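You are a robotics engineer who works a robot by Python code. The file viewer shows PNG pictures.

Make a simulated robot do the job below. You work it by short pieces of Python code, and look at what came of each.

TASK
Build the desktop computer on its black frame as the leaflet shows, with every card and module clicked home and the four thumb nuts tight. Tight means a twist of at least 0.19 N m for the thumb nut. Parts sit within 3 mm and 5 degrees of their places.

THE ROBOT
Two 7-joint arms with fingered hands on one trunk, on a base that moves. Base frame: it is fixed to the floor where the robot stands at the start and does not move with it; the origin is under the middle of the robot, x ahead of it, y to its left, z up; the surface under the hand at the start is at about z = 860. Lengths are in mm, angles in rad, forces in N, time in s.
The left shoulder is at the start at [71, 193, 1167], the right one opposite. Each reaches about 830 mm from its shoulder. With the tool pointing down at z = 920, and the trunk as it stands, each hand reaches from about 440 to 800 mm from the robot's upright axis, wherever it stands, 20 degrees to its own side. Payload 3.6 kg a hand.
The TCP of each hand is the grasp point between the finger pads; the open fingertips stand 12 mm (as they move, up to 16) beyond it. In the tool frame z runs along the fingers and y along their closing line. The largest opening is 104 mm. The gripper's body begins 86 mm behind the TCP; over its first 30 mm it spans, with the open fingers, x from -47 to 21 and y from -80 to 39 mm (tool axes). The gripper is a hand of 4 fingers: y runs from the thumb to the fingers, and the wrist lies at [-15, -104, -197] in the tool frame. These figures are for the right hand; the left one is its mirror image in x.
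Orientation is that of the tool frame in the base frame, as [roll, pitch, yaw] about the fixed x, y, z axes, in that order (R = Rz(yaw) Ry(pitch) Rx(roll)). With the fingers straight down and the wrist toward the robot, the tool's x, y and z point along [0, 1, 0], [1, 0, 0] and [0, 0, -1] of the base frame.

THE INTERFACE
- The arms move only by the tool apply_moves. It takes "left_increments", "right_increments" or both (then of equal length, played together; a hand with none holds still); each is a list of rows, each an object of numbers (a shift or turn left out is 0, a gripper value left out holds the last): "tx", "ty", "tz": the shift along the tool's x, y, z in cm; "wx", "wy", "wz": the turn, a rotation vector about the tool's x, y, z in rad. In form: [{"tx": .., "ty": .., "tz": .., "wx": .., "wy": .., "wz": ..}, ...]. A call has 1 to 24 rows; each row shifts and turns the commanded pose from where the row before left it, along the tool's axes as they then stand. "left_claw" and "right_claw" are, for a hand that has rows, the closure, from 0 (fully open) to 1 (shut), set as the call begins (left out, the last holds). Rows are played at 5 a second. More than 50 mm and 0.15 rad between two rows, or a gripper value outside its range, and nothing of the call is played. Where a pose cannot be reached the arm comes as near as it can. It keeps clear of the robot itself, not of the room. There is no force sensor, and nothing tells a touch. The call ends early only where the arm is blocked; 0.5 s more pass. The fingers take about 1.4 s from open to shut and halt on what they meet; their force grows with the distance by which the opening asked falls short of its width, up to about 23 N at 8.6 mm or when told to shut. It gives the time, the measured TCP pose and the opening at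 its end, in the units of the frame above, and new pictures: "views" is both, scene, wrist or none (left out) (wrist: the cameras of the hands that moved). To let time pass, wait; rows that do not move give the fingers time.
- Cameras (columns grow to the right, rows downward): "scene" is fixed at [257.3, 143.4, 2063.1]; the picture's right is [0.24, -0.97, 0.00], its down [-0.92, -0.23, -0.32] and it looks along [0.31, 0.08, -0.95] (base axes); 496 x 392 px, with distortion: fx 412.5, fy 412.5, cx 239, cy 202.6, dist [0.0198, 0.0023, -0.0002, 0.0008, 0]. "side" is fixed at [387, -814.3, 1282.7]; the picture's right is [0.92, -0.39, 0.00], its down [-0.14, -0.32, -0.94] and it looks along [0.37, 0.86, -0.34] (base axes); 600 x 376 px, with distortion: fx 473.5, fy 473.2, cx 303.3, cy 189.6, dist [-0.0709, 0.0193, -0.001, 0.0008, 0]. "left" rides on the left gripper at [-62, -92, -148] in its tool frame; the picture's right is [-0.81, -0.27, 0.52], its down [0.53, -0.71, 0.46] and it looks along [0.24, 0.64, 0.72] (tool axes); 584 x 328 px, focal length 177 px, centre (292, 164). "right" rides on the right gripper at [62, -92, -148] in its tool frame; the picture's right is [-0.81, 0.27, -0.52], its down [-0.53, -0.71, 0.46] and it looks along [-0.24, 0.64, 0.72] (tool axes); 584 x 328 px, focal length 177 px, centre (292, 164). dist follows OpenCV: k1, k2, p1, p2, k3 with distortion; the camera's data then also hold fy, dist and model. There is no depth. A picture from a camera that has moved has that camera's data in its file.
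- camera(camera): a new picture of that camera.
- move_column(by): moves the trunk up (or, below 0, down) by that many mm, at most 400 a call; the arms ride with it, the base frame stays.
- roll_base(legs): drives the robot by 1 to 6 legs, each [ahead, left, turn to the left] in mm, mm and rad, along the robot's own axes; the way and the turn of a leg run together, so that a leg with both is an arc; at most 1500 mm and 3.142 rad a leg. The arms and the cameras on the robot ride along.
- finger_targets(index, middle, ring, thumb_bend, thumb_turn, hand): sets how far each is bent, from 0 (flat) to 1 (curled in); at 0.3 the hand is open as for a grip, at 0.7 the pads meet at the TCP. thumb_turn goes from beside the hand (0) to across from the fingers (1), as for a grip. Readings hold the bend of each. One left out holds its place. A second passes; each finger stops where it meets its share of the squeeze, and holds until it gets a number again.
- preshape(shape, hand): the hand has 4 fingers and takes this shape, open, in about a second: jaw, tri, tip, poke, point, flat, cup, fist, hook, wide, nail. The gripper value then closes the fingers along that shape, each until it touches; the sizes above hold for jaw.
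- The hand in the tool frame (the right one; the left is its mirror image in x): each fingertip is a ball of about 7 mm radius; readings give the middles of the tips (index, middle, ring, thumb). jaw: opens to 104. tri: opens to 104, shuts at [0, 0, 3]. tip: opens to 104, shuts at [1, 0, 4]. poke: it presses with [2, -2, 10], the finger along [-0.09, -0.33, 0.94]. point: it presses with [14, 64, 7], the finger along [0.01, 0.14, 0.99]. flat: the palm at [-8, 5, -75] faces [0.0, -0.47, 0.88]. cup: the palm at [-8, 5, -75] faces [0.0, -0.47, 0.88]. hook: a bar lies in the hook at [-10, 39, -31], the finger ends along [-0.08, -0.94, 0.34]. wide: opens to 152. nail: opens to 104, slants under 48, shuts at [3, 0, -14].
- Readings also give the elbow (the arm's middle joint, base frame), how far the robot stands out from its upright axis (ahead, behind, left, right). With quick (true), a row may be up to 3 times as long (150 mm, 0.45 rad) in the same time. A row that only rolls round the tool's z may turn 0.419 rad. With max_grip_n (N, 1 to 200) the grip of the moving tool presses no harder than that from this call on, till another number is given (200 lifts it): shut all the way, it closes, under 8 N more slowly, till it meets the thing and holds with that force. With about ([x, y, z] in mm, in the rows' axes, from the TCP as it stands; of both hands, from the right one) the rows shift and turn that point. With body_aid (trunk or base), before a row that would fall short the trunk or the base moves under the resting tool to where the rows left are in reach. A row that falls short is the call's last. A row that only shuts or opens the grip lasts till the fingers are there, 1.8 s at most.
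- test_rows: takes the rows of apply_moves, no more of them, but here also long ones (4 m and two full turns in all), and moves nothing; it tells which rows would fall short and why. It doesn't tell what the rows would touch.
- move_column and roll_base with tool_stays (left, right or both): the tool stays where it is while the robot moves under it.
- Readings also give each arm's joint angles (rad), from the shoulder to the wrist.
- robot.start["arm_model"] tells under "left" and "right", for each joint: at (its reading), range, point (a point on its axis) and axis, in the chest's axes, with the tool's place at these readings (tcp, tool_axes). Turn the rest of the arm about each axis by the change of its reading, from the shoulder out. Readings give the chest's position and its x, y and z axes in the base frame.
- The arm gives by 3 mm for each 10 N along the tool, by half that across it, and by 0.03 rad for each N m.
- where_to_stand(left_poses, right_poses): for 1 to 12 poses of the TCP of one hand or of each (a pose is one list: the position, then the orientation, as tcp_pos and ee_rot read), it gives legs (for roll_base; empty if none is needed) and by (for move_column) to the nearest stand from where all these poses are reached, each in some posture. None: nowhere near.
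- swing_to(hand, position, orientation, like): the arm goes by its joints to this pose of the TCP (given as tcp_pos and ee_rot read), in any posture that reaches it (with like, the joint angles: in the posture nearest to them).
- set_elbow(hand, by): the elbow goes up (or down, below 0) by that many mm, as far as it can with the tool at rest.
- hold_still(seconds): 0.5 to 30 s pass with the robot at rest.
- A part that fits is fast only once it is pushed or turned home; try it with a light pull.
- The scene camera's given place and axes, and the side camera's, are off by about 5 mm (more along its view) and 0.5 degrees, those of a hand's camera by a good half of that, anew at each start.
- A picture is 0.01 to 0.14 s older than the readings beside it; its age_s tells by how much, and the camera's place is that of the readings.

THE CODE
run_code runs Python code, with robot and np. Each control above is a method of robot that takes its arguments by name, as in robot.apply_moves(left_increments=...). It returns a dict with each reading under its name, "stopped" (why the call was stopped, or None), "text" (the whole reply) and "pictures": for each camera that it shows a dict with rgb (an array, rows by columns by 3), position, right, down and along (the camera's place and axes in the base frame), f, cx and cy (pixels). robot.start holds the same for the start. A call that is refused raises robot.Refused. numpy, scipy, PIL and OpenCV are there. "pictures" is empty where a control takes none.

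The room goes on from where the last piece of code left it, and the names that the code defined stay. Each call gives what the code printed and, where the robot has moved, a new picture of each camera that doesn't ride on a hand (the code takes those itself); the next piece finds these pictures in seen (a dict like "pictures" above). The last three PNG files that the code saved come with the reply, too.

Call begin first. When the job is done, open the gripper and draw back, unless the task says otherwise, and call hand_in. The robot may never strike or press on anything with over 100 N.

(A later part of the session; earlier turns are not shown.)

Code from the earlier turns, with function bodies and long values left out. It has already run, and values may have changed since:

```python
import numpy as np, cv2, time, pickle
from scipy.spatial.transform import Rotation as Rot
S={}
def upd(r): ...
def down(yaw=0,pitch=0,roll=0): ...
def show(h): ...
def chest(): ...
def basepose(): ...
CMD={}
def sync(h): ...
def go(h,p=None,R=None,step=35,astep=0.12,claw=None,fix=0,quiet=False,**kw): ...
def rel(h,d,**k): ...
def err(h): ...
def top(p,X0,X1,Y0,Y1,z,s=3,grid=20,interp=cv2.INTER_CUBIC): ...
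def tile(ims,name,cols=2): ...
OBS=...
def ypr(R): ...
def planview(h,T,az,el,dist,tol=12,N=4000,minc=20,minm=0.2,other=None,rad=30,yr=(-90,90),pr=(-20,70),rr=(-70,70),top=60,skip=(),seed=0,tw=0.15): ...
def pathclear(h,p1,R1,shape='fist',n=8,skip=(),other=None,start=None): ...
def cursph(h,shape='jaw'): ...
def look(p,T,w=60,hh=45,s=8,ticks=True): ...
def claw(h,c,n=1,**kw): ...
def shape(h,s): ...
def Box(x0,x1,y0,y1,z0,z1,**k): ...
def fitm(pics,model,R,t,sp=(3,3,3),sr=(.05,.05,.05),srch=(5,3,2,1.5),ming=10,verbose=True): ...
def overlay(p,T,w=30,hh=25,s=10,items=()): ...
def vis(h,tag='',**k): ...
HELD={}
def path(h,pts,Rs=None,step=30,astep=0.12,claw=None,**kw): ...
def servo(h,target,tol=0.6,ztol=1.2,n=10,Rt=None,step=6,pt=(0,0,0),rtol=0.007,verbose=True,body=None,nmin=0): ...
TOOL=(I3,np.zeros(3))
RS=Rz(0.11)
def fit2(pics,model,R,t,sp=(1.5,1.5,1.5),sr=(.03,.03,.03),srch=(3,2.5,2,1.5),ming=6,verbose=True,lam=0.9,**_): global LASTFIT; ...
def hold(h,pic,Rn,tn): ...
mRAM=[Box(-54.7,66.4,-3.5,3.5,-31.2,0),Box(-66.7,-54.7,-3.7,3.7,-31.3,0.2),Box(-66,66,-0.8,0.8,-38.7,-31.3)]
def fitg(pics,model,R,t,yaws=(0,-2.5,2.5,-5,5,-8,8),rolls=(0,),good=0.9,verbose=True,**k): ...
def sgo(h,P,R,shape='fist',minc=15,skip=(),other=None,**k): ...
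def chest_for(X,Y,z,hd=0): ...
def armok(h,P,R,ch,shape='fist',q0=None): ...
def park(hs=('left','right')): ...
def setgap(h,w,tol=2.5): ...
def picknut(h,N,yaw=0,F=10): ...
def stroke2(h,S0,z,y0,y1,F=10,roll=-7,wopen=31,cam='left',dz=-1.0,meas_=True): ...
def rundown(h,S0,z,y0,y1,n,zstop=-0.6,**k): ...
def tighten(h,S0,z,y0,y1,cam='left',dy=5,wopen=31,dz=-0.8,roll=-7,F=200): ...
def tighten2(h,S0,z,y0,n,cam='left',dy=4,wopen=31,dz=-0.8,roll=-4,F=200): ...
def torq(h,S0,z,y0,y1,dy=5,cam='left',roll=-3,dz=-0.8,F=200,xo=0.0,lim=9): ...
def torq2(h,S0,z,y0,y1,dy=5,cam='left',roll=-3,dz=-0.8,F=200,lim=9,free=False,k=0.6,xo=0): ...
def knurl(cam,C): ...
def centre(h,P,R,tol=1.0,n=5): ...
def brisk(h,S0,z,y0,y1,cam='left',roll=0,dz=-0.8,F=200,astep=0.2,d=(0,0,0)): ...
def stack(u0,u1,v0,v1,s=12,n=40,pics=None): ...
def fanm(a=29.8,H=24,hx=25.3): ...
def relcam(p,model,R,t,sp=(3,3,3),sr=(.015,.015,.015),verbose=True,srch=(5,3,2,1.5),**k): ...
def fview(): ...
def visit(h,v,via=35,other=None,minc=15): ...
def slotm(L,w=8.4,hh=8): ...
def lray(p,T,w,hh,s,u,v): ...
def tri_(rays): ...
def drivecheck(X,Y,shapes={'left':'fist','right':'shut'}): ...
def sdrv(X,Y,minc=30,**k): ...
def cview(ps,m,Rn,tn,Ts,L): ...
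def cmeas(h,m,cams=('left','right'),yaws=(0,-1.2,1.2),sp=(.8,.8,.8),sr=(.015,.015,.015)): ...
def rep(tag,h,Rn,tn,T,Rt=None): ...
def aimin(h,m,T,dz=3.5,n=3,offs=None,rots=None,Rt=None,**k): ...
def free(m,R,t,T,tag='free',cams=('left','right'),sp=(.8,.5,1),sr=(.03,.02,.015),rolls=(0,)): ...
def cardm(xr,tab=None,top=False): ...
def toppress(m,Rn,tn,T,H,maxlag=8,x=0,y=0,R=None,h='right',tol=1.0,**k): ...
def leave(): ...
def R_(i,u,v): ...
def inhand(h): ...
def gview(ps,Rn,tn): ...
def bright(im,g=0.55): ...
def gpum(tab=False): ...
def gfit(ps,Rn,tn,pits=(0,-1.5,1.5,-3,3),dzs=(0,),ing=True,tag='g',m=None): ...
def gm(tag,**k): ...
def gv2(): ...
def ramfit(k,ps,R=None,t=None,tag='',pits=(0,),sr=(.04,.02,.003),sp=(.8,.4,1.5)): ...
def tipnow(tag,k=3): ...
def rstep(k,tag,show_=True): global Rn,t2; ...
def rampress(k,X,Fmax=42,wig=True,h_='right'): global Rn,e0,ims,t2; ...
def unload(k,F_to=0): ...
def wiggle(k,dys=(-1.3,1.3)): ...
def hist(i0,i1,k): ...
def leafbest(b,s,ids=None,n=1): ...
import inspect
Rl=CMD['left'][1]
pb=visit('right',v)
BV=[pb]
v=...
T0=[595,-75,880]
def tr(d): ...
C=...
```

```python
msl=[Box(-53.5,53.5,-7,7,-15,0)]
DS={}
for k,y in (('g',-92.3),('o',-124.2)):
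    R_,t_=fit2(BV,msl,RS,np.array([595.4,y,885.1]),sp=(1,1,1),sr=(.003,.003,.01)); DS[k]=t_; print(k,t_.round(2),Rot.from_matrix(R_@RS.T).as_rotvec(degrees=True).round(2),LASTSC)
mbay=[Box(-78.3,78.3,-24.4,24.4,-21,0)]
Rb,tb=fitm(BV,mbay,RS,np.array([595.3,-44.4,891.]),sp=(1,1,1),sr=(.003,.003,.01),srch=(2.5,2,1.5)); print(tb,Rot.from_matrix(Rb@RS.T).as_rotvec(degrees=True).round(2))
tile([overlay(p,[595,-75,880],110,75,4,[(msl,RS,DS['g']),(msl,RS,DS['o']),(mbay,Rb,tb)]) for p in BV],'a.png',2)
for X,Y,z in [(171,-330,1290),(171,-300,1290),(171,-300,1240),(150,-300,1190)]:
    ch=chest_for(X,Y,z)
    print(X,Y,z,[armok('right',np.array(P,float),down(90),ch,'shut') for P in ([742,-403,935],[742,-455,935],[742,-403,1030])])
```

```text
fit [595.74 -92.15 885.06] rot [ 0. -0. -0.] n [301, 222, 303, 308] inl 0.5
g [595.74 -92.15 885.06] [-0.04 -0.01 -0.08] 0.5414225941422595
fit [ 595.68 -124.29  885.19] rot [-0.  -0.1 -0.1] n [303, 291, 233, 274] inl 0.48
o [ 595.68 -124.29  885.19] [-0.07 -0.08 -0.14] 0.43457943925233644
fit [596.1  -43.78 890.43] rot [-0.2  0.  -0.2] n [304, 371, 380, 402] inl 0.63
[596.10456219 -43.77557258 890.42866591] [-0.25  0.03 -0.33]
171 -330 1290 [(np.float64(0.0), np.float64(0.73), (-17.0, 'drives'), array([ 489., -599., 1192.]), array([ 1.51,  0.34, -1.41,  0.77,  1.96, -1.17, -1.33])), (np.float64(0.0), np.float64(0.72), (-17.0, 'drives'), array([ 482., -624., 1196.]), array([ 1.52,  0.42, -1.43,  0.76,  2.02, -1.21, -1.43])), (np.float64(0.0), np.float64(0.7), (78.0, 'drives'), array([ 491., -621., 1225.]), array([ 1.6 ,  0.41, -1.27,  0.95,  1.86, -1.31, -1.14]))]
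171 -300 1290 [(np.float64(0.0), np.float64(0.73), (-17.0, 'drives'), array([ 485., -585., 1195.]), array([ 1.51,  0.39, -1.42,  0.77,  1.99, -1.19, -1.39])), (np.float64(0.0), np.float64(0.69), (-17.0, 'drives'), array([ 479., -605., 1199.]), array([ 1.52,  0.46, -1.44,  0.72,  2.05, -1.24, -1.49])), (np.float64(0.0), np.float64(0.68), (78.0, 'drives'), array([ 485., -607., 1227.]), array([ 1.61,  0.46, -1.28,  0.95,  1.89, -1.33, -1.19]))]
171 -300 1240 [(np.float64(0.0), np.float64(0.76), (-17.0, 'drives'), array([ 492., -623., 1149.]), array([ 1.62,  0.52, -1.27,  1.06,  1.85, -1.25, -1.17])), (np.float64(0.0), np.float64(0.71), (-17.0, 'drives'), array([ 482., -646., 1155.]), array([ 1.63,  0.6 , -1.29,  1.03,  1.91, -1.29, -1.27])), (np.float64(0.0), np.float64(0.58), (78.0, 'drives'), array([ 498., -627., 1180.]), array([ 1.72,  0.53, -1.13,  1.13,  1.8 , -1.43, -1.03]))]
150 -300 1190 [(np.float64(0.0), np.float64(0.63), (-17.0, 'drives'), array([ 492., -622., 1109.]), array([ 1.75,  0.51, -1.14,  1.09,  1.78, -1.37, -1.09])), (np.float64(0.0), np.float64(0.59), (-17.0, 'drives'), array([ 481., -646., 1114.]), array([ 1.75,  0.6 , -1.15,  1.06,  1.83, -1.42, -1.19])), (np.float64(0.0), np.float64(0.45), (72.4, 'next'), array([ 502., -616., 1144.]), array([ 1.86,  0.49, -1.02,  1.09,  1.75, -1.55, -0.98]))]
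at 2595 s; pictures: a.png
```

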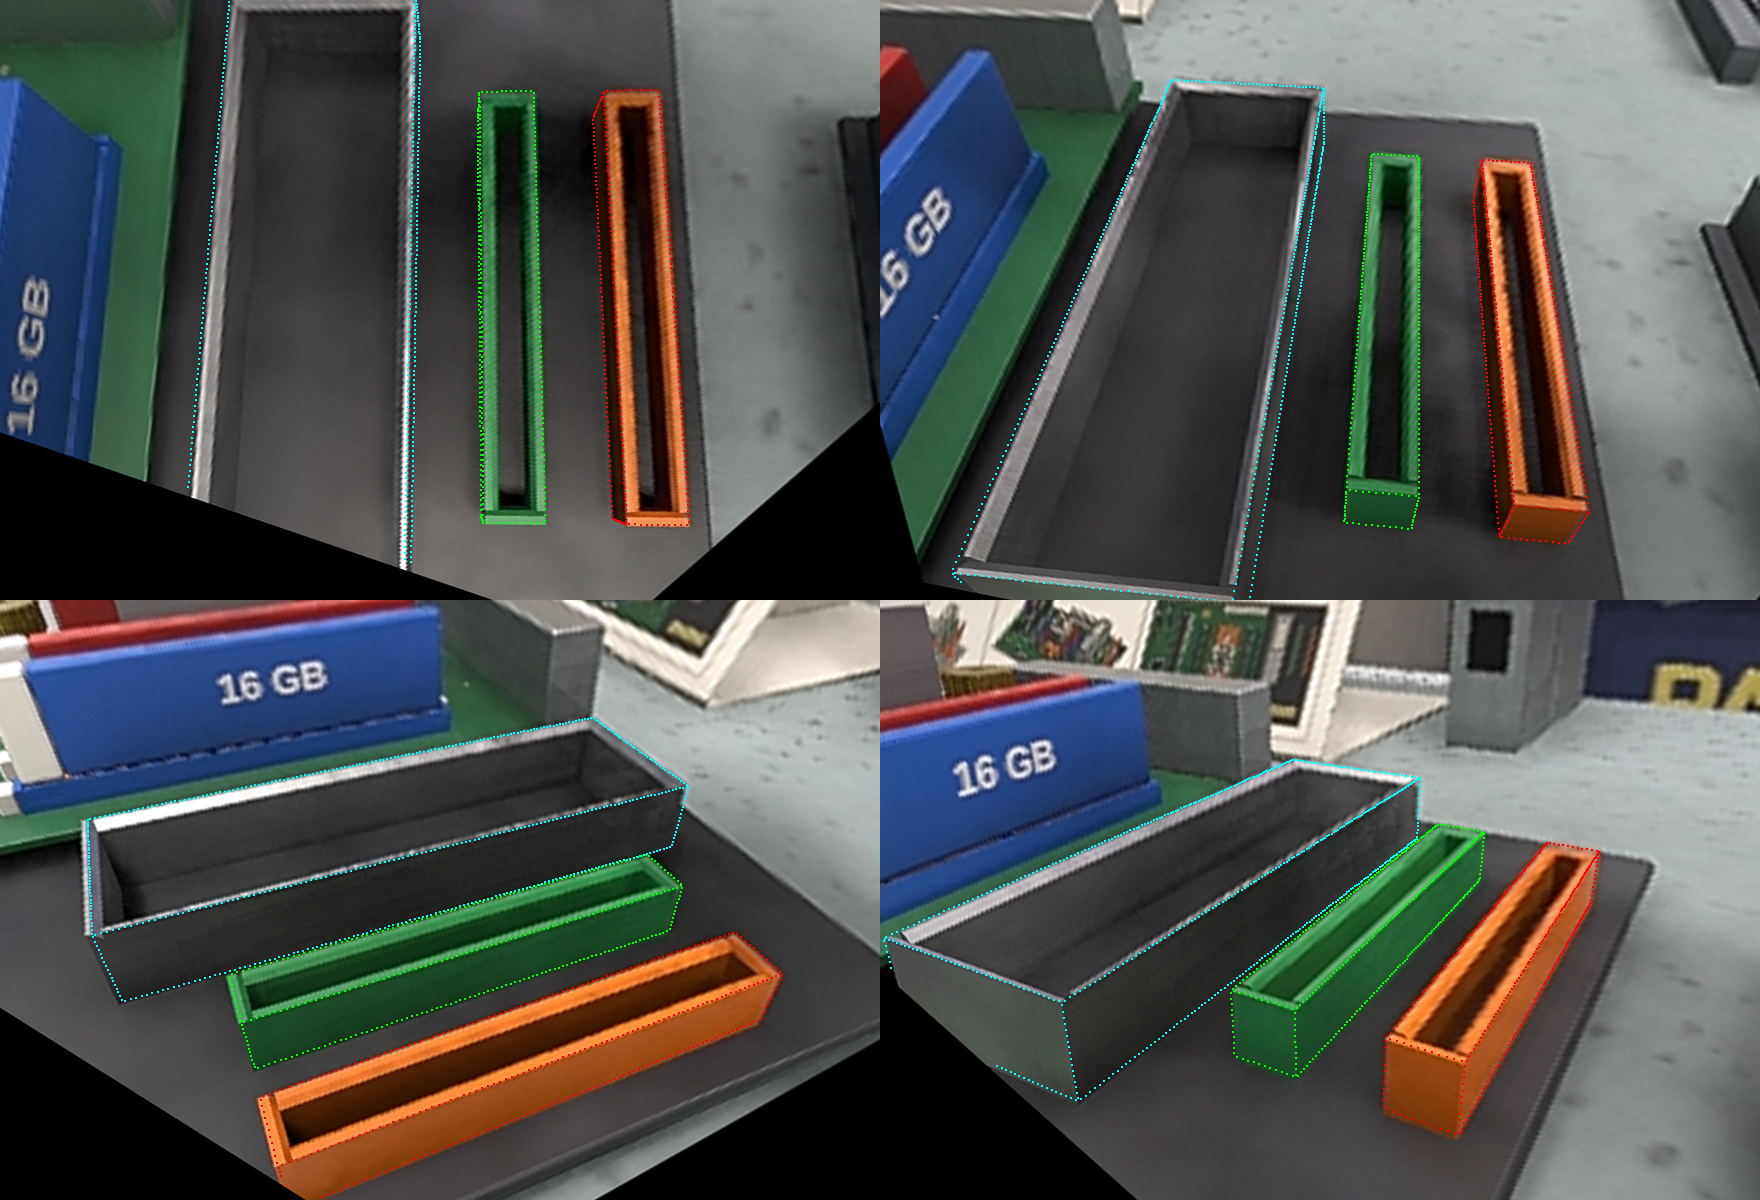

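```python
BAY=np.array([595.6,-44.2,890.5])
OBS['bay']=(515,676,-69,-19,860,891.5); OBS['dslots']=(541,650,-132,-84,860,886)
park()
sdrv(160,-300)
print(basepose())
DV=[]
for T_,az,el,d in [([742,-430,905.],180,45,(160,230)),([742,-430,905.],235,30,(150,230)),([742,-430,905.],140,35,(150,230))]:
    try:
        v=planview('right',np.array(T_),az,el,d,rad=80,minc=30)
        DV.append(visit('right',v))
    except Exception as e: print(az,el,repr(e))
tile([look(p,[742,-430,900],100,70,4) for p in DV],'a.png',2)
```

```text
drive clear [(105.4, 'gpuin'), (13.1, 'next')]
Traceback (most recent call last):
  File "code355", line 4, in <module>
    sdrv(160,-300)
    ~~~~^^^^^^^^^^
  File "code269", line 9, in sdrv
    if min(c)[0]<minc: raise RuntimeError(c)
                       ^^^^^^^^^^^^^^^^^^^^^
RuntimeError: [(105.4, 'gpuin'), (13.1, 'next')]
at 2599 s; pictures: scene, side
```

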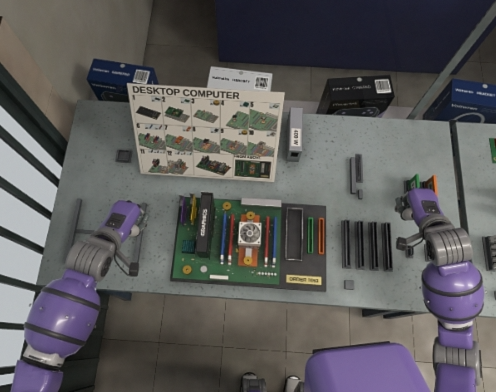

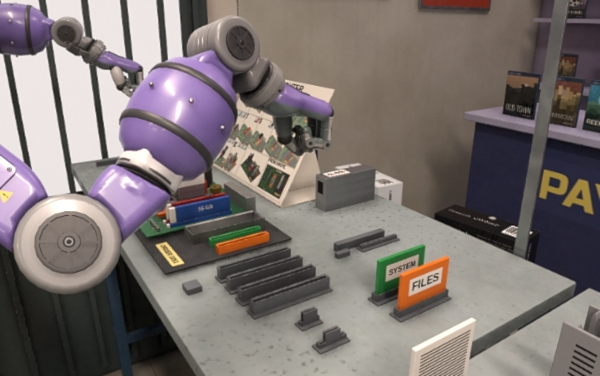

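```python
show('right')
r=upd(robot.set_elbow(hand='right',by=150)); sync('right'); show('right')
print(drivecheck(160,-300))
```

```text
right pos [ 628.9 -295.  1070.5] ypr [-0.4  9.9 -0.1] w 0.0 q [0.852, 0.468, -0.222, 1.874, 0.393, -1.543, 0.328] elb [ 280. -392. 1067.] t 2598.8
right pos [ 629.3 -294.6 1070.2] ypr [-0.4 10.  -0.2] w 0.0 q [1.419, 0.988, -1.187, 1.873, 0.742, -1.145, 0.942] elb [ 278. -502. 1218.] t 2600.5
[(105.3, 'gpuin'), (59.9, 'sidecam')]
at 2601 s; pictures: scene, side
```

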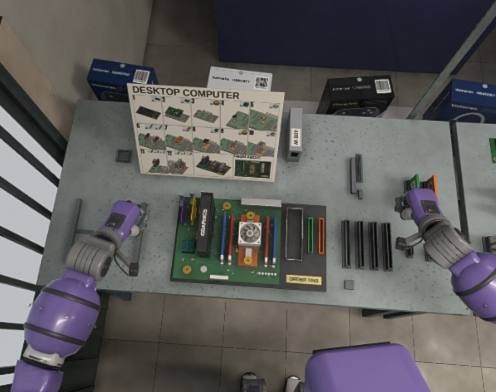

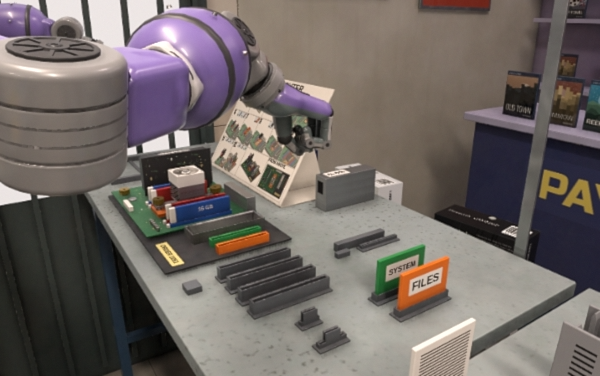

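```python
for X,Y,z in [(171,-250,1290),(171,-220,1290)]:
    ch=chest_for(X,Y,z)
    print(X,Y,z,[armok('right',np.array(P,float),down(90),ch,'shut')[:2] for P in ([742,-403,935],[742,-455,935],[742,-455,1030],[596,-92,935],[596,-124,935])])
sgo('right',np.array([620,-200,1070.]),down(30,10),minc=25)
show('right')
sdrv(168,-255)
print(basepose())
DV=[]
for T_,az,el,d in [([742,-430,905.],180,45,(160,230)),([742,-430,905.],235,30,(150,230)),([742,-430,905.],140,35,(150,230))]:
    try:
        v=planview('right',np.array(T_),az,el,d,rad=80,minc=30)
        DV.append(visit('right',v))
    except Exception as e: print(az,el,repr(e))
tile([look(p,[742,-430,900],100,70,4) for p in DV],'a.png',2)
```

```text
171 -250 1290 [(np.float64(0.0), np.float64(0.69)), (np.float64(0.0), np.float64(0.58)), (np.float64(0.0), np.float64(0.55)), (np.float64(0.0), np.float64(0.54)), (np.float64(0.0), np.float64(0.64))]
171 -220 1290 [(np.float64(0.0), np.float64(0.64)), (np.float64(0.0), np.float64(0.45)), (np.float64(0.0), np.float64(0.5)), (np.float64(0.0), np.float64(0.63)), (np.float64(0.0), np.float64(0.73))]
right pos [ 617.8 -200.6 1070.4] ypr [30.5 10.2  0.2] w 0.0 q [1.463, 0.902, -1.229, 1.815, 1.077, -0.909, 0.417] elb [ 298. -486. 1221.] t 2601.9
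drive clear [(105.4, 'gpuin'), (117.3, 'drives')]
base [ 165.9 -257.8   -0.3]
(np.float64(165.86064677706014), np.float64(-257.84649668105885), np.float64(-0.28783014423675896))
view right res 1.45 [ 767. -532.  973.] [  4.9  18.8 -33.3] q [ 1.26  0.76 -1.37  1.65  0.01 -1.26  0.98] clear (40.3, 'next')
n 4 [ 637. -410. 1026.]
no view 0
235 30 TypeError('Value after * must be an iterable, not NoneType')
view right res 1.38 [ 752. -479. 1024.] [ 14.7  36.2 -50.8] q [ 1.22  0.67 -1.48  1.77 -0.47 -1.52  1.07] clear (66.3, 'next')
n 4 [ 614. -362. 1001.]
at 2608 s; pictures: scene, side, a.png
```

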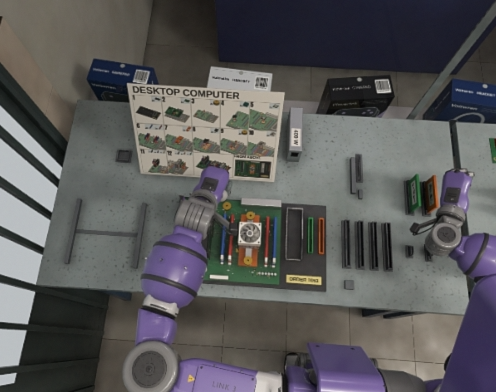

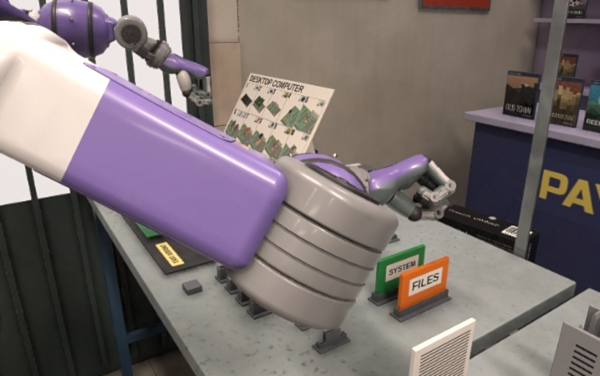

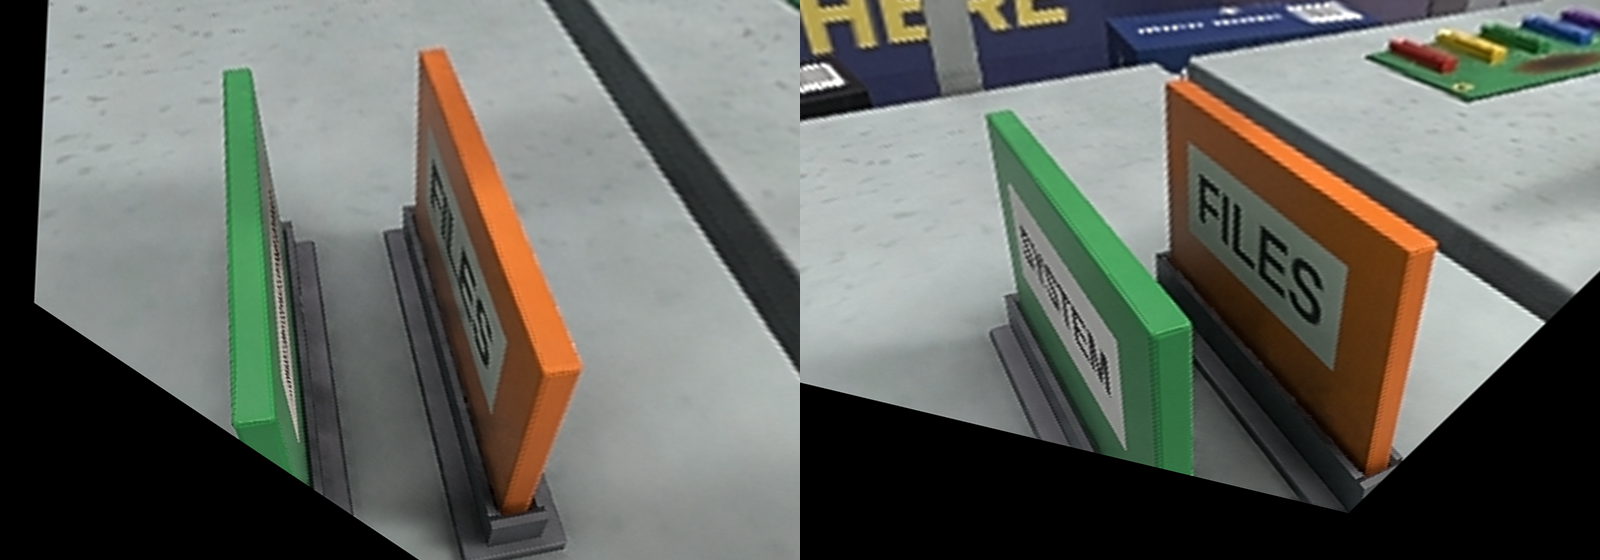

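```python
T0=[742,-430,900]
def tr(d): return tri_([lray(DV[i],T0,100,70,4,u,v) for i,(u,v) in d.items()])
C={'gRL':{0:(223,71),1:(186,114)},'gRR':{0:(251,68),1:(209,110)},'gFL':{0:(233,422),1:(355,335)},'gFR':{0:(275,421),1:(392,326)},'oRL':{0:(419,51),1:(366,84)},'oRR':{0:(443,48),1:(385,79)},'oFL':{0:(543,375),1:(610,252)},'oFR':{0:(581,371),1:(638,243)}}
for k,d in C.items(): print(k,tr(d))
h='right'
sgo(h,np.array([745,-440,1040.]),down(30,15,-20),minc=25)
sgo(h,np.array([742,-404,1000.]),down(90),minc=25)
shape(h,'tri'); setgap(h,26)
p=vis(h); DV.append(p); show(h)
look(p,[742,-430,930],120,90,4).save('a.png')
```

```text
gRL (array([ 789.1, -394. ,  933.8]), np.float64(0.1))
gRR (array([ 791.7, -400.6,  932.5]), np.float64(0.1))
gFL (array([ 690. , -394.2,  933.8]), np.float64(0.4))
gFR (array([ 689.4, -400.4,  933.4]), np.float64(0.2))
oRL (array([ 789.7, -444.3,  933.2]), np.float64(0.4))
oRR (array([ 790. , -450.6,  933.4]), np.float64(0.2))
oFL (array([ 689.5, -443.9,  933.7]), np.float64(0.2))
oFR (array([ 689. , -450.1,  934. ]), np.float64(0.0))
gap 26.6 26.1; right pos [ 743.1 -406.4 1000.6] ypr [90.1 -0.  -0.1] w 26.1 q [1.59, 0.476, -1.382, 0.805, 2.002, -1.323, -1.367] elb [ 474. -570. 1227.] t 2615.4
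at 2615 s; pictures: scene, side, a.png
```

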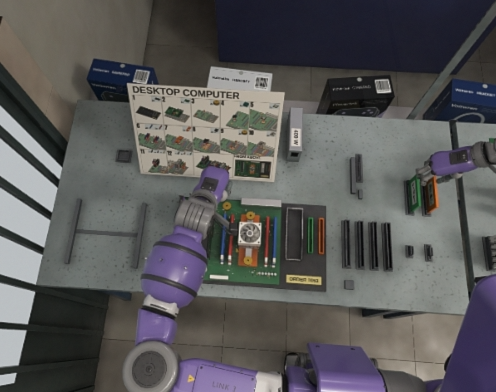

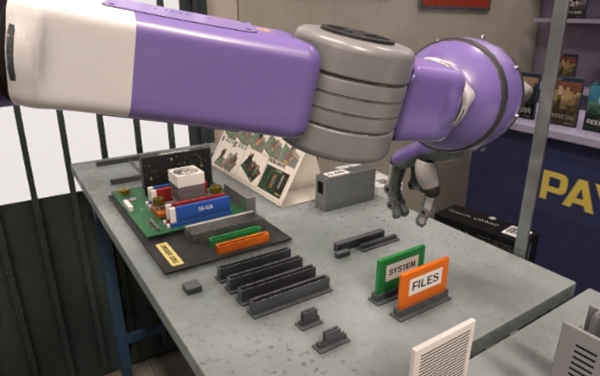

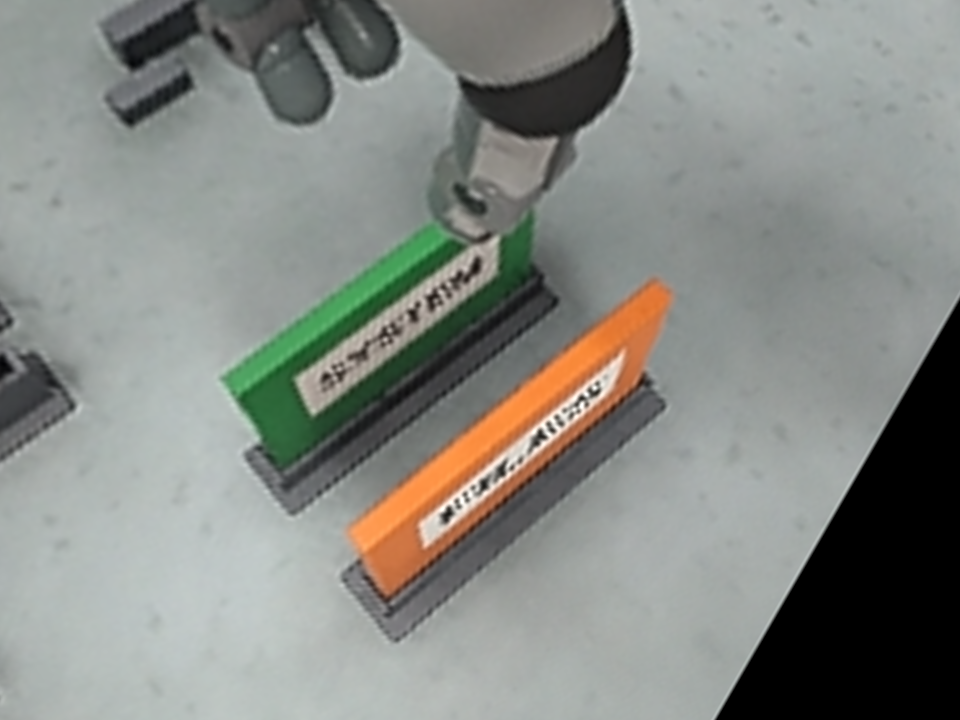

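```python
mD=[Box(-50,50,-3.5,3.5,0,70)]; mDu=[Box(-50,50,-3.5,3.5,14,70)]
DP={}
for k,y in (('g',-397.3),('o',-447.2)):
    DP[k]=fit2(DV,mDu,np.eye(3),np.array([739.6,y,863.6]),sp=(1.5,1.5,1),sr=(.02,.005,.02))
print(TOOL)
Rn,tn=DP['g']
servo(h,tn+Rn@[0,0,70+16],body=TOOL,Rt=down(90),tol=1.2,ztol=1.5,n=3,rtol=0.02)
p=vis(h)
R2,t2_=fit2([p],mDu,Rn,tn,sp=(1.5,1.5,.5),sr=(.01,.005,.02))
print(p['tool'][0],S['right_fingertips'])
overlay(p,[742,-410,920],80,60,6,[(mDu,R2,t2_),(mDu,*DP['o'])]).save('a.png')
```

```text
fit [ 739.81 -396.24  863.17] rot [-0.1  0.2  0.8] n [290, 320, 201] inl 0.7
fit [ 739.28 -446.4   862.43] rot [-0.5  0.5  0.9] n [372, 379, 174] inl 0.63
(array([[1., 0., 0.],
       [0., 1., 0.],
       [0., 0., 1.]]), array([0., 0., 0.]))
servo 4 [-0.3  1.6  0.3] [-2.  -1.5  0.2] [0.7 0.7 0.2] rot [-0.  1.  3.]
fit [ 739.98 -397.72  863.33] rot [-0.2  0.2 -0.7] n [259] inl 0.78
[ 740.69428838 -396.74486743  949.41810854] [[9.4, 20.1, 4.1], [-9.4, 20.6, 4.2], [-25.7, -7.1, -55.1], [-0.6, -20.5, 2.9]]
at 2619 s; pictures: scene, side, a.png
```

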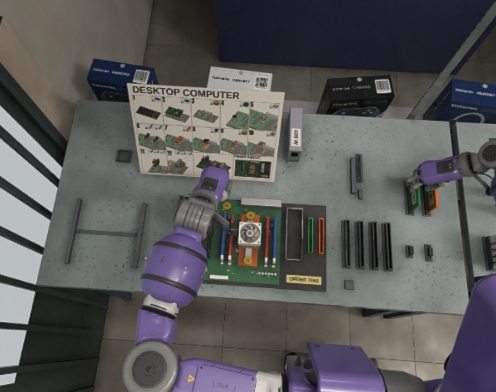

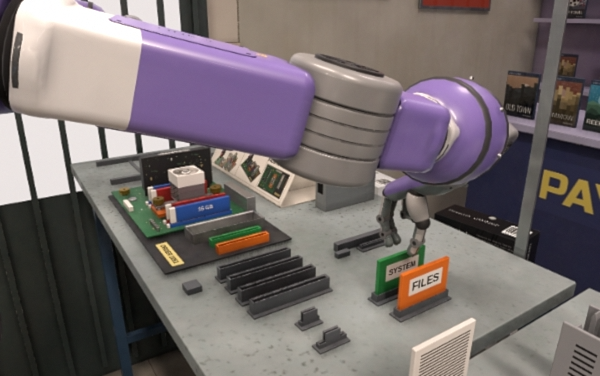

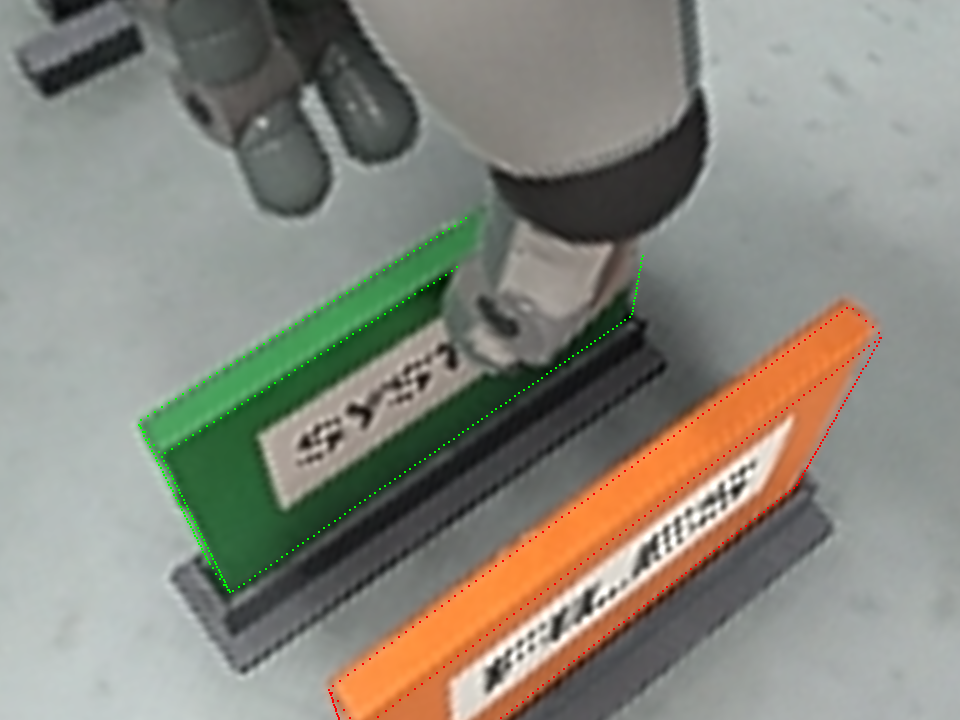

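```python
DP['g']=(R2,t2_)
go(h,CMD[h][0]+[0,0,8],quiet=True)
servo(h,np.array([739.8,-447.5,952]),body=TOOL,Rt=down(90),tol=1.5,ztol=2,n=2,rtol=0.02)
p=vis(h); Rn,tn=fit2([p],mDu,np.eye(3),np.array([739.6,-447.5,863.4]),sp=(1.5,1.5,.5),sr=(.01,.005,.02))
servo(h,tn+Rn@[0,0,70+10],body=TOOL,Rt=down(90),tol=1.2,ztol=1.5,n=3,rtol=0.02)
go(h,CMD[h][0]-[0,0,16],step=5,quiet=True)
p=vis(h); Rn,tn=fit2([p],mDu,Rn,tn,sp=(1.5,1.5,.5),sr=(.01,.005,.02))
print(p['tool'][0]-(tn+Rn@[0,0,70]),err(h))
overlay(p,[742,-440,920],80,60,6,[(mDu,Rn,tn)]).save('a.png')
```

```text
servo 2 [-3.  50.9  3.3] [1.1 0.4 0.2] rot [-2. -1. -3.]
fit [ 740.28 -448.78  863.59] rot [-0.8  0.  -1.5] n [255] inl 0.79
servo 4 [1.7 0.4 1.3] [ 1.4  0.1 -1.8] [0.3 0.8 0.5] rot [1. 0. 5.]
fit [ 740.19 -449.39  863.54] rot [-0.6 -0.  -1.5] n [214] inl 0.61
[-1.51838302  0.97156469 -4.46777288] [-0.6  0.   1.5 -3.8 -5.3  2.9]
at 2625 s; pictures: scene, side, a.png
```

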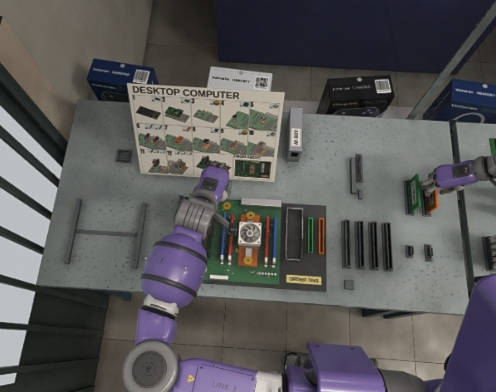

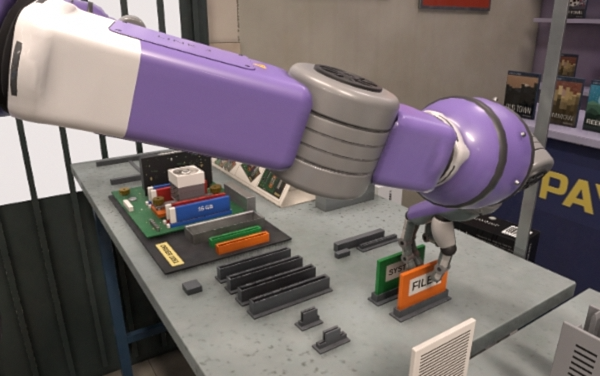

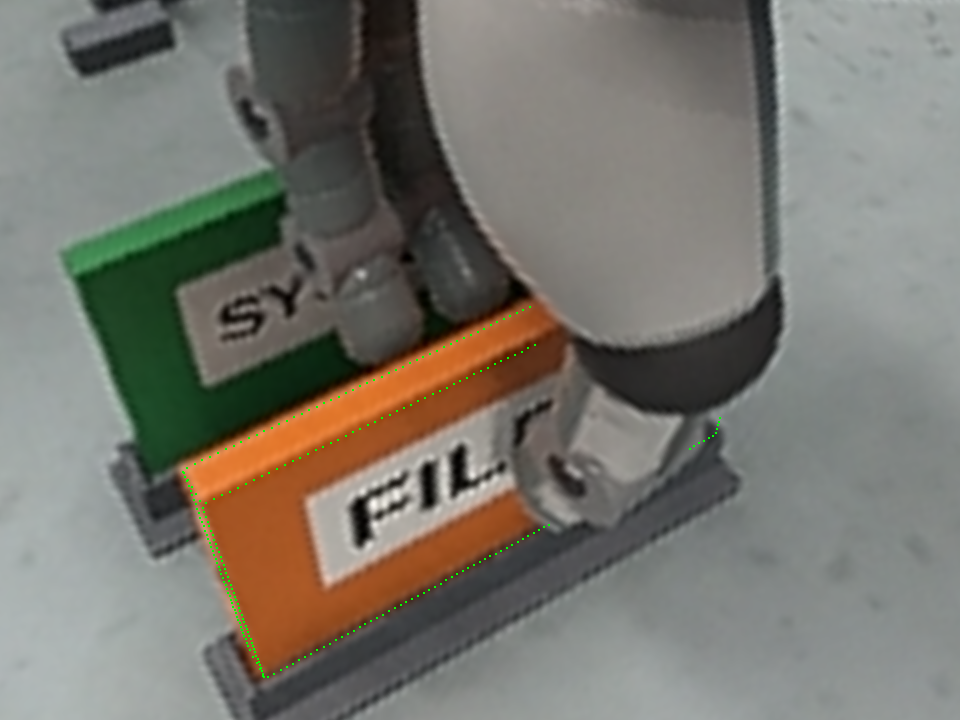

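```python
rel(h,[0.8,-0.6,-3],step=3,quiet=True)
claw(h,1,max_grip_n=14); show(h)
p=vis(h); Rn,tn=fit2([p],mDu,Rn,tn,sp=(1,1,.5),sr=(.02,.005,.02)); hold(h,p,Rn,tn); print(HELD[h][1],S['right_fingertips'],err(h))
rel(h,[0,0,6],step=3,quiet=True); print(err(h))
rel(h,[0,0,24],step=6,quiet=True); print(err(h))
Rn,tn,ps=cmeas(h,mD,cams=('right',)); print(tn,HELD[h][1],ypr(Rn),LASTSC)
overlay(ps[h],tn+[0,0,40],80,60,6,[(mD,Rn,tn)]).save('a.png')
```

```text
right pos [ 739.7 -447.2  925.5] ypr [90.1 -0.   0. ] w 1.9 q [1.478, 0.419, -1.349, 0.538, 2.007, -1.332, -1.627] elb [ 473. -555. 1193.] t 2627.6
fit [ 740.52 -448.94  863.51] rot [-0.3 -0.1  0.1] n [239] inl 0.89
[-0.94222406 -0.35076544 61.20560197] [[8.9, 6.3, 4.6], [-8.0, 7.9, 4.3], [-24.7, -6.8, -56.7], [1.1, -10.9, 2.7]] [-0.5  0.4  1.7 -6.  -4.3  1.9]
[-1.3 -0.9  0.2 -3.8 -4.3  1.9]
[ 0.4 -0.9  1.6 -6.  -4.3  1.9]
[ 741.61121189 -447.20511663  895.04758184] [-0.75880612  2.04135789 60.67082829] [ 90.    1.9 179.7] 0.7653061224489796
at 2630 s; pictures: scene, side, a.png
```

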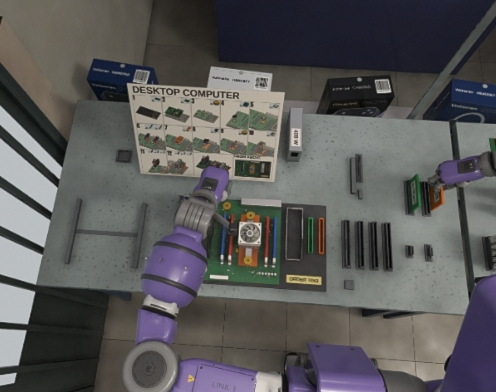

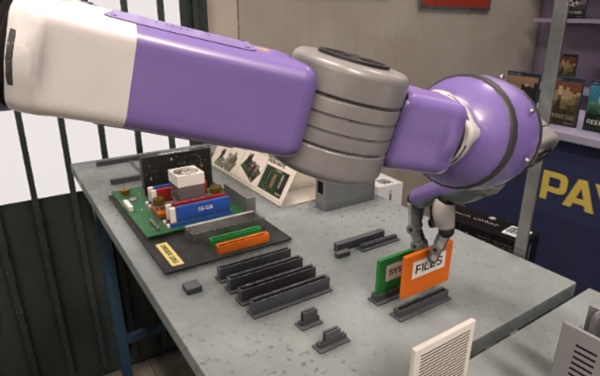

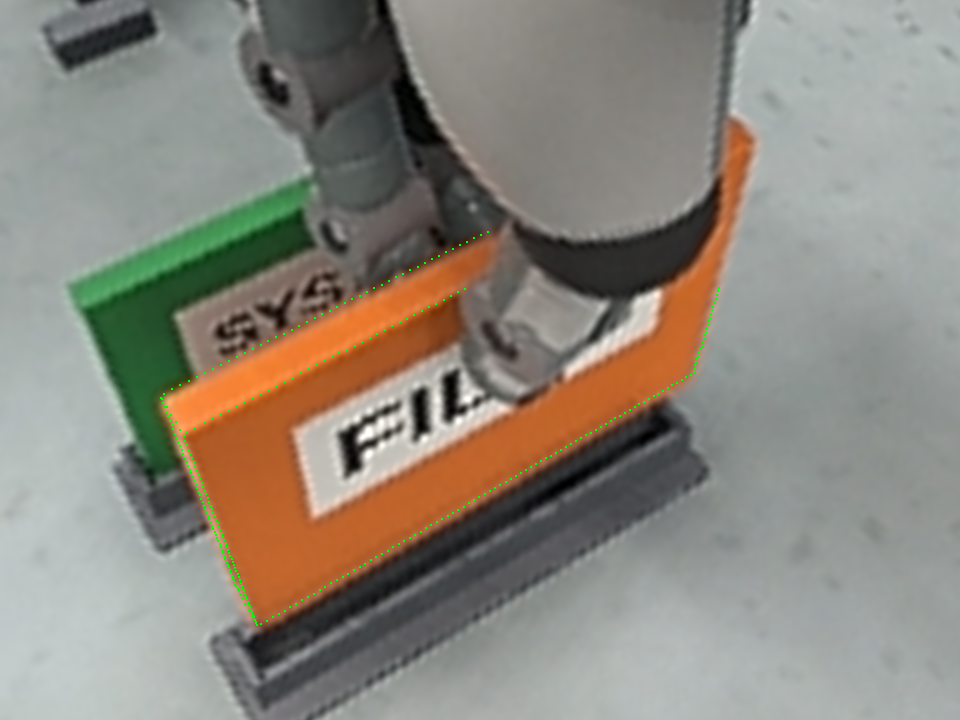

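```python
sgo(h,np.r_[CMD[h][0][:2],1050],down(90),'shut',minc=0,step=15)
X,Y,_=basepose()
sgo(h,np.array([X+480,Y-120,1050]),down(90),'shut',minc=25,step=20)
sdrv(70,-150)
Rn,tn,ps=cmeas(h,mD,cams=('right',)); print(tn,HELD[h][1],ypr(Rn),LASTSC)
TO=np.array([595.7,-124.3,885.1]); TG=np.array([595.7,-92.2,885.1])
Ri,ti=HELD[h]; Rc=RS@Ri.T
sgo(h,TO+[0,0,100]-Rc@ti,Rc,'shut',minc=25,step=20)
sgo(h,TO+[0,0,25]-Rc@ti,Rc,'shut',minc=20,step=15)
show(h)
v=planview('left',np.array([570,-110,905.]),175,20,(120,220),rad=55,minc=25,other=cursph('right','shut'))
print(v)
```

```text
drive clear [(106.2, 'gpuin'), (101.6, 'drives')]
base [  69.5 -147.7    0.3]
[ 552.04010899 -268.52842889  989.75948885] [-2.3619167  -0.0870436  61.40222836] [  91.6   -0.1 -179.9] 0.7216494845360825
right pos [ 591.7 -121.9  971.9] ypr [89.2 -0.  -0.2] w 1.1 q [1.552, 0.342, -1.496, 1.182, 1.827, -1.0, -0.881] elb [ 394. -419. 1206.] t 2639.6
view left res 1.46 [557.  -3. 966.] [ 3.7 57.8 19.7] q [ 0.46  0.48 -0.98  1.86 -1.24 -1.33  1.42] clear (30.7, 'other')
(array([557.43158469,  -3.26808788, 965.93867489]), array([[-0.34620214,  0.53146406,  0.77310416],
       [ 0.92078261,  0.03461613,  0.38853714],
       [ 0.17973165,  0.84637325, -0.50134704]]))
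at 2640 s; pictures: scene, side
```

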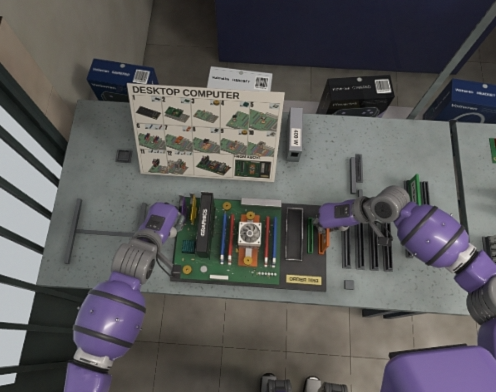

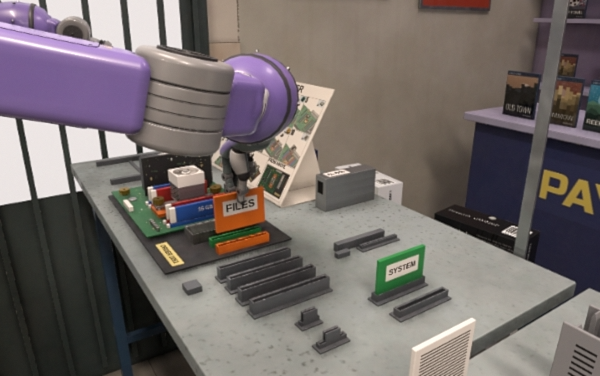

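```python
VL=(np.array([512.,0,965]),v[1])
oth=cursph('right','shut')
print(pathclear('left',VL[0]+[-20,60,70],VL[1],other=oth), armok('left',VL[0],VL[1],chest())[:3])
sgo('left',VL[0]+[-20,60,70],VL[1],minc=25,other=oth)
sgo('left',VL[0],VL[1],minc=25,other=oth)
Rn,tn,ps=cmeas(h,mD,sp=(1.5,1.5,1.5),sr=(.02,.02,.02)); rep('hov',h,Rn,tn,TO)
print(ps['left']['n'],ps['right']['n'],ps['left']['position'])
def ov(ps,m,Rn,tn,T,sm=msl,w=70,hh=55,s=6):
    tile([overlay(ps[c],T+[0,0,20],w,hh,s,[(m,Rn,tn),(sm,RS,T)]) for c in ps],'a.png',2)
ov(ps,mD,Rn,tn,TO)
```

```text
((80.4, 'gpuin'), np.float64(0.08), np.float64(0.1)) (np.float64(0.0), np.float64(0.51), (43.0, 'ramR'))
hov [-1.5 -0.8 25.5] rot [-1.2 -0.4 -0.4] sc 0.53 tool [-2.3 -2.  60.9] err [-1.1  1.8  0.9]
7 29 [ 369.29489703 -119.50433117  947.03698716]
at 2643 s; pictures: scene, side, a.png
```

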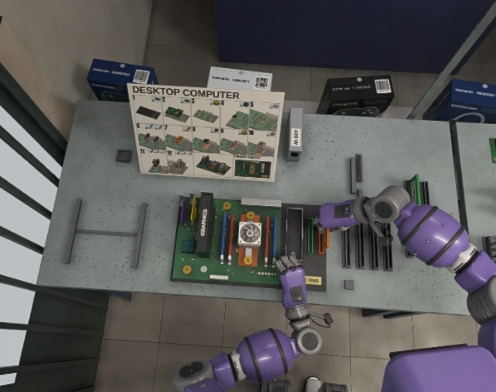

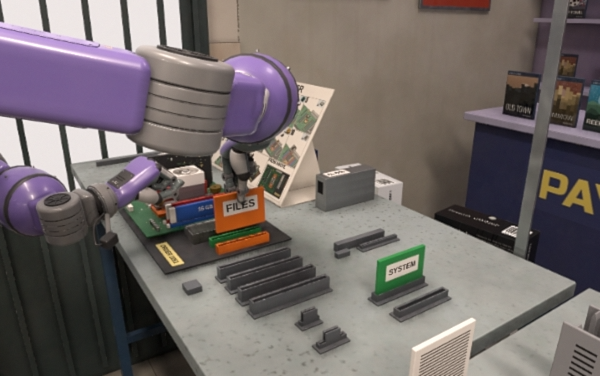

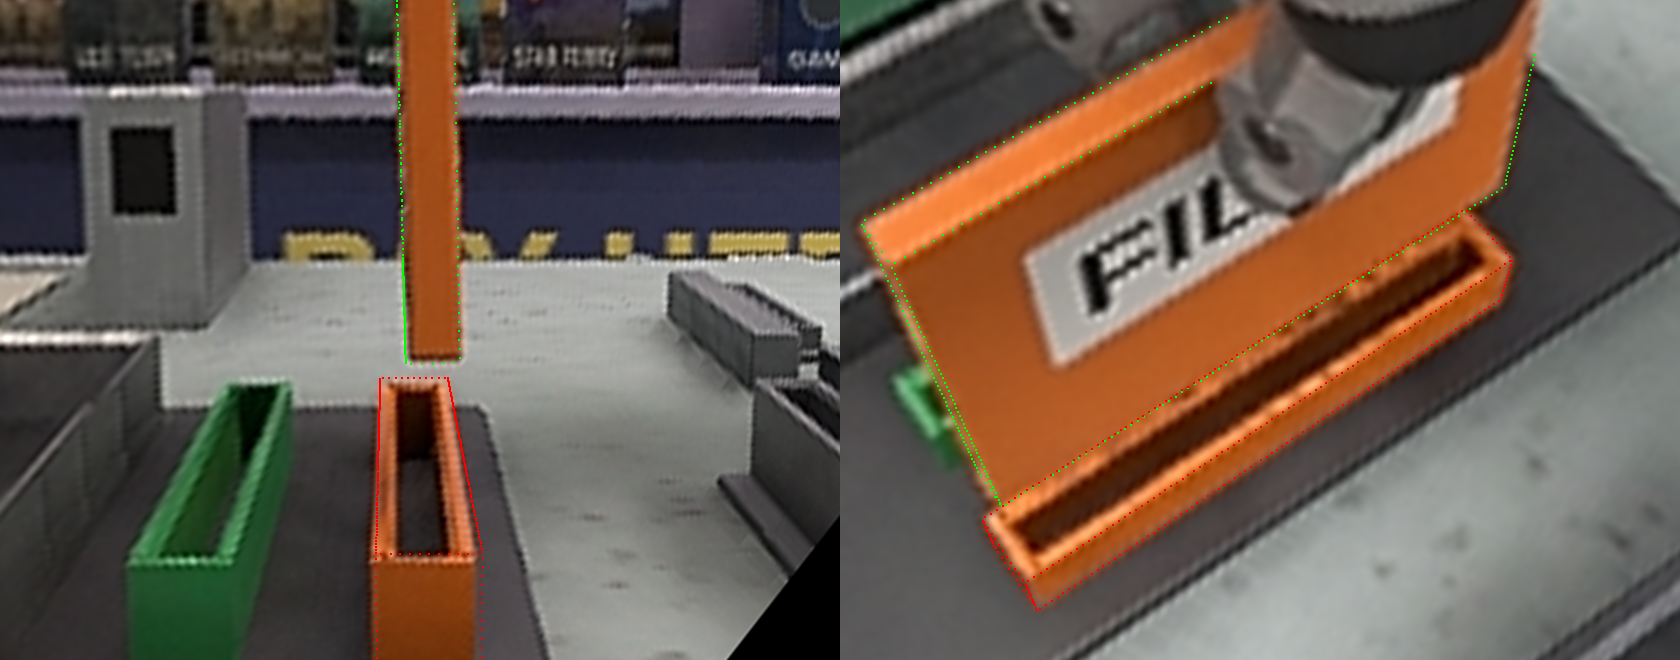

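```python
TOa=TO+[0,0.3,0]
offs=[];rots=[]
pc,Rc,Rn,tn,ps=aimin(h,mD,TOa,dz=5,n=3,offs=offs,rots=rots)
path(h,[pc+[0,0,4],pc-[0,0,3]],[Rc,Rc],step=3)
Rn,tn,ps=cmeas(h,mD); rep('dip',h,Rn,tn,TO)
ov(ps,mD,Rn,tn,TO)
```

```text
hov [-1.3 -1.4 25.6] rot [-1.3 -0.6 -0.6] sc 0.65 tool [-2.4 -2.2 60.7] err [-1.1  1.8  0.9]
 hov [ 1.1 -0.1  6.3] rot [ 0.  -0.7 -0.3] sc 0.71 tool [-0.9 -3.1 59.3] err [-1.   2.2  0.7]
 hov [1.6 0.2 5.6] rot [ 0.1 -0.6 -0.3] sc 0.74 tool [-0.4 -3.1 58.7] err [0.  2.7 0.6]
 hov [1.  0.5 4.8] rot [ 0.1 -0.1 -0.2] sc 0.75 tool [-0.4 -3.4 58.6] err [-0.1  3.   0.7]
dip [ 0.8 -0.1 -2.4] rot [-1.3 -0.  -0.6] sc 0.64 tool [-0.4 -2.5 59.5] err [0.5 2.1 1.9]
at 2647 s; pictures: scene, side, a.png
```

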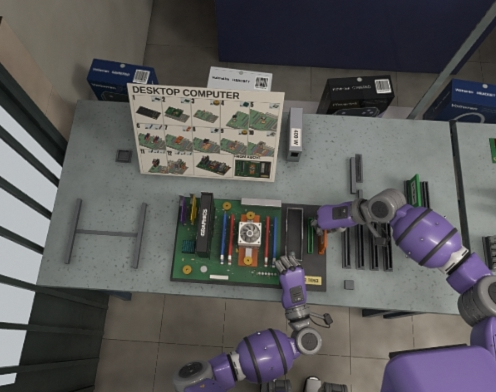

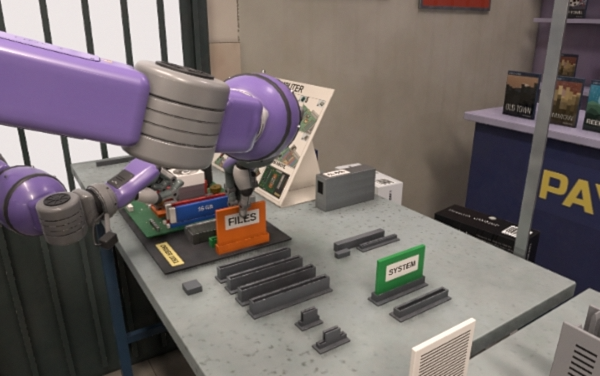

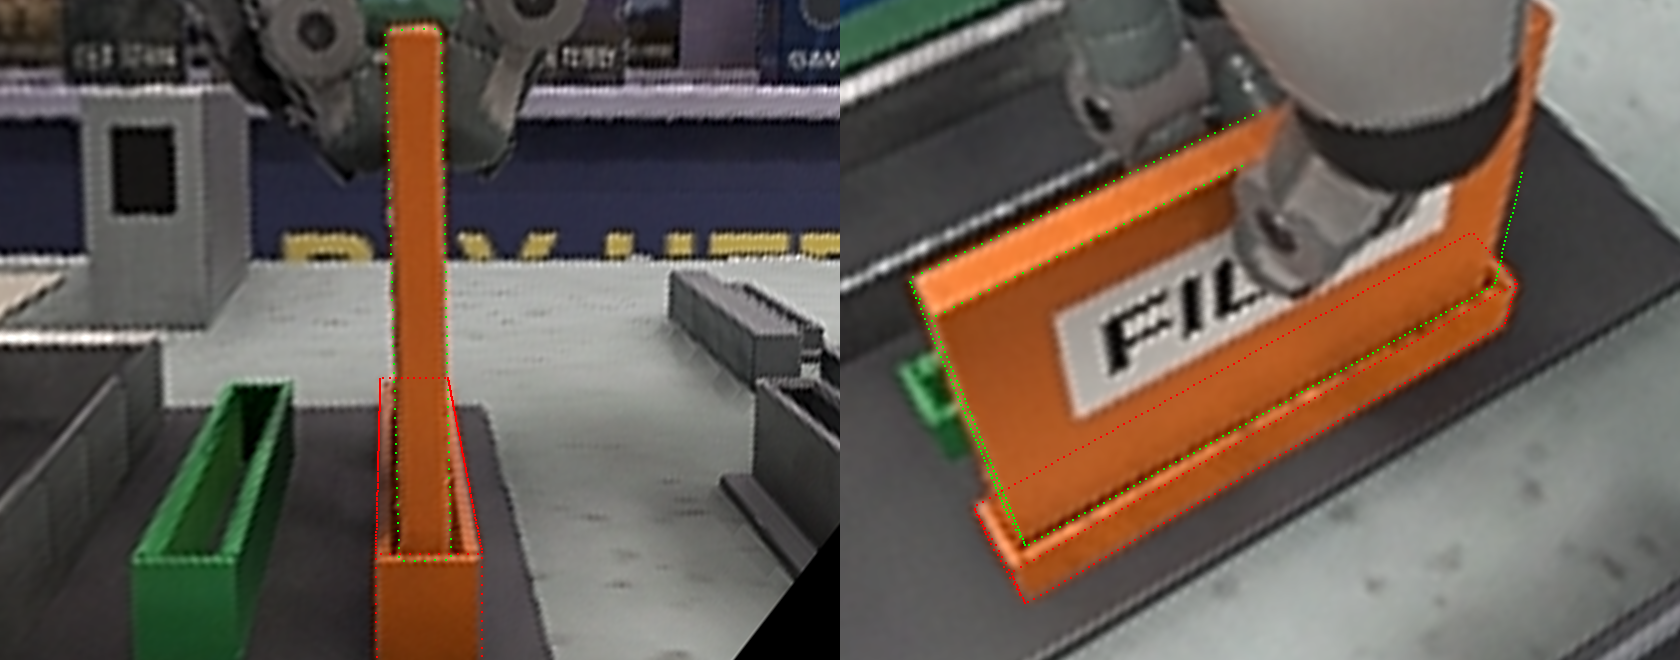

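```python
def dstep(d,m,T,tag='in',**k):
    global Rn,tn,ps
    rel(h,d,step=3,quiet=True); Rn,tn,ps=cmeas(h,m,**k); b,rv=rep(tag,h,Rn,tn,T); return b,rv,err(h)[2]
b,rv,e=dstep([-0.4,-0.6,-3],mDu,TO)
for i in range(5):
    if e>4.5 or abs(rv).max()>3: break
    b,rv,e=dstep([0,0,-3],mDu,TO)
ov(ps,mDu,Rn,tn,TO)
```

```text
in [ 0.2  0.7 -3.9] rot [-0.9  1.1 -0.2] sc 0.62 tool [-1.1 -3.7 59.4] err [0.7 3.9 3.8]
in [ 2.2  0.4 -4.5] rot [-0.8  1.   0.2] sc 0.47 tool [-0.6 -3.7 59.2] err [1.8 3.  4.3]
in [ 1.1 -0.  -5.5] rot [-1.3  2.1 -0.2] sc 0.59 tool [-0.3 -4.2 58.3] err [2.5 2.3 5.4]
at 2649 s; pictures: scene, side, a.png
```

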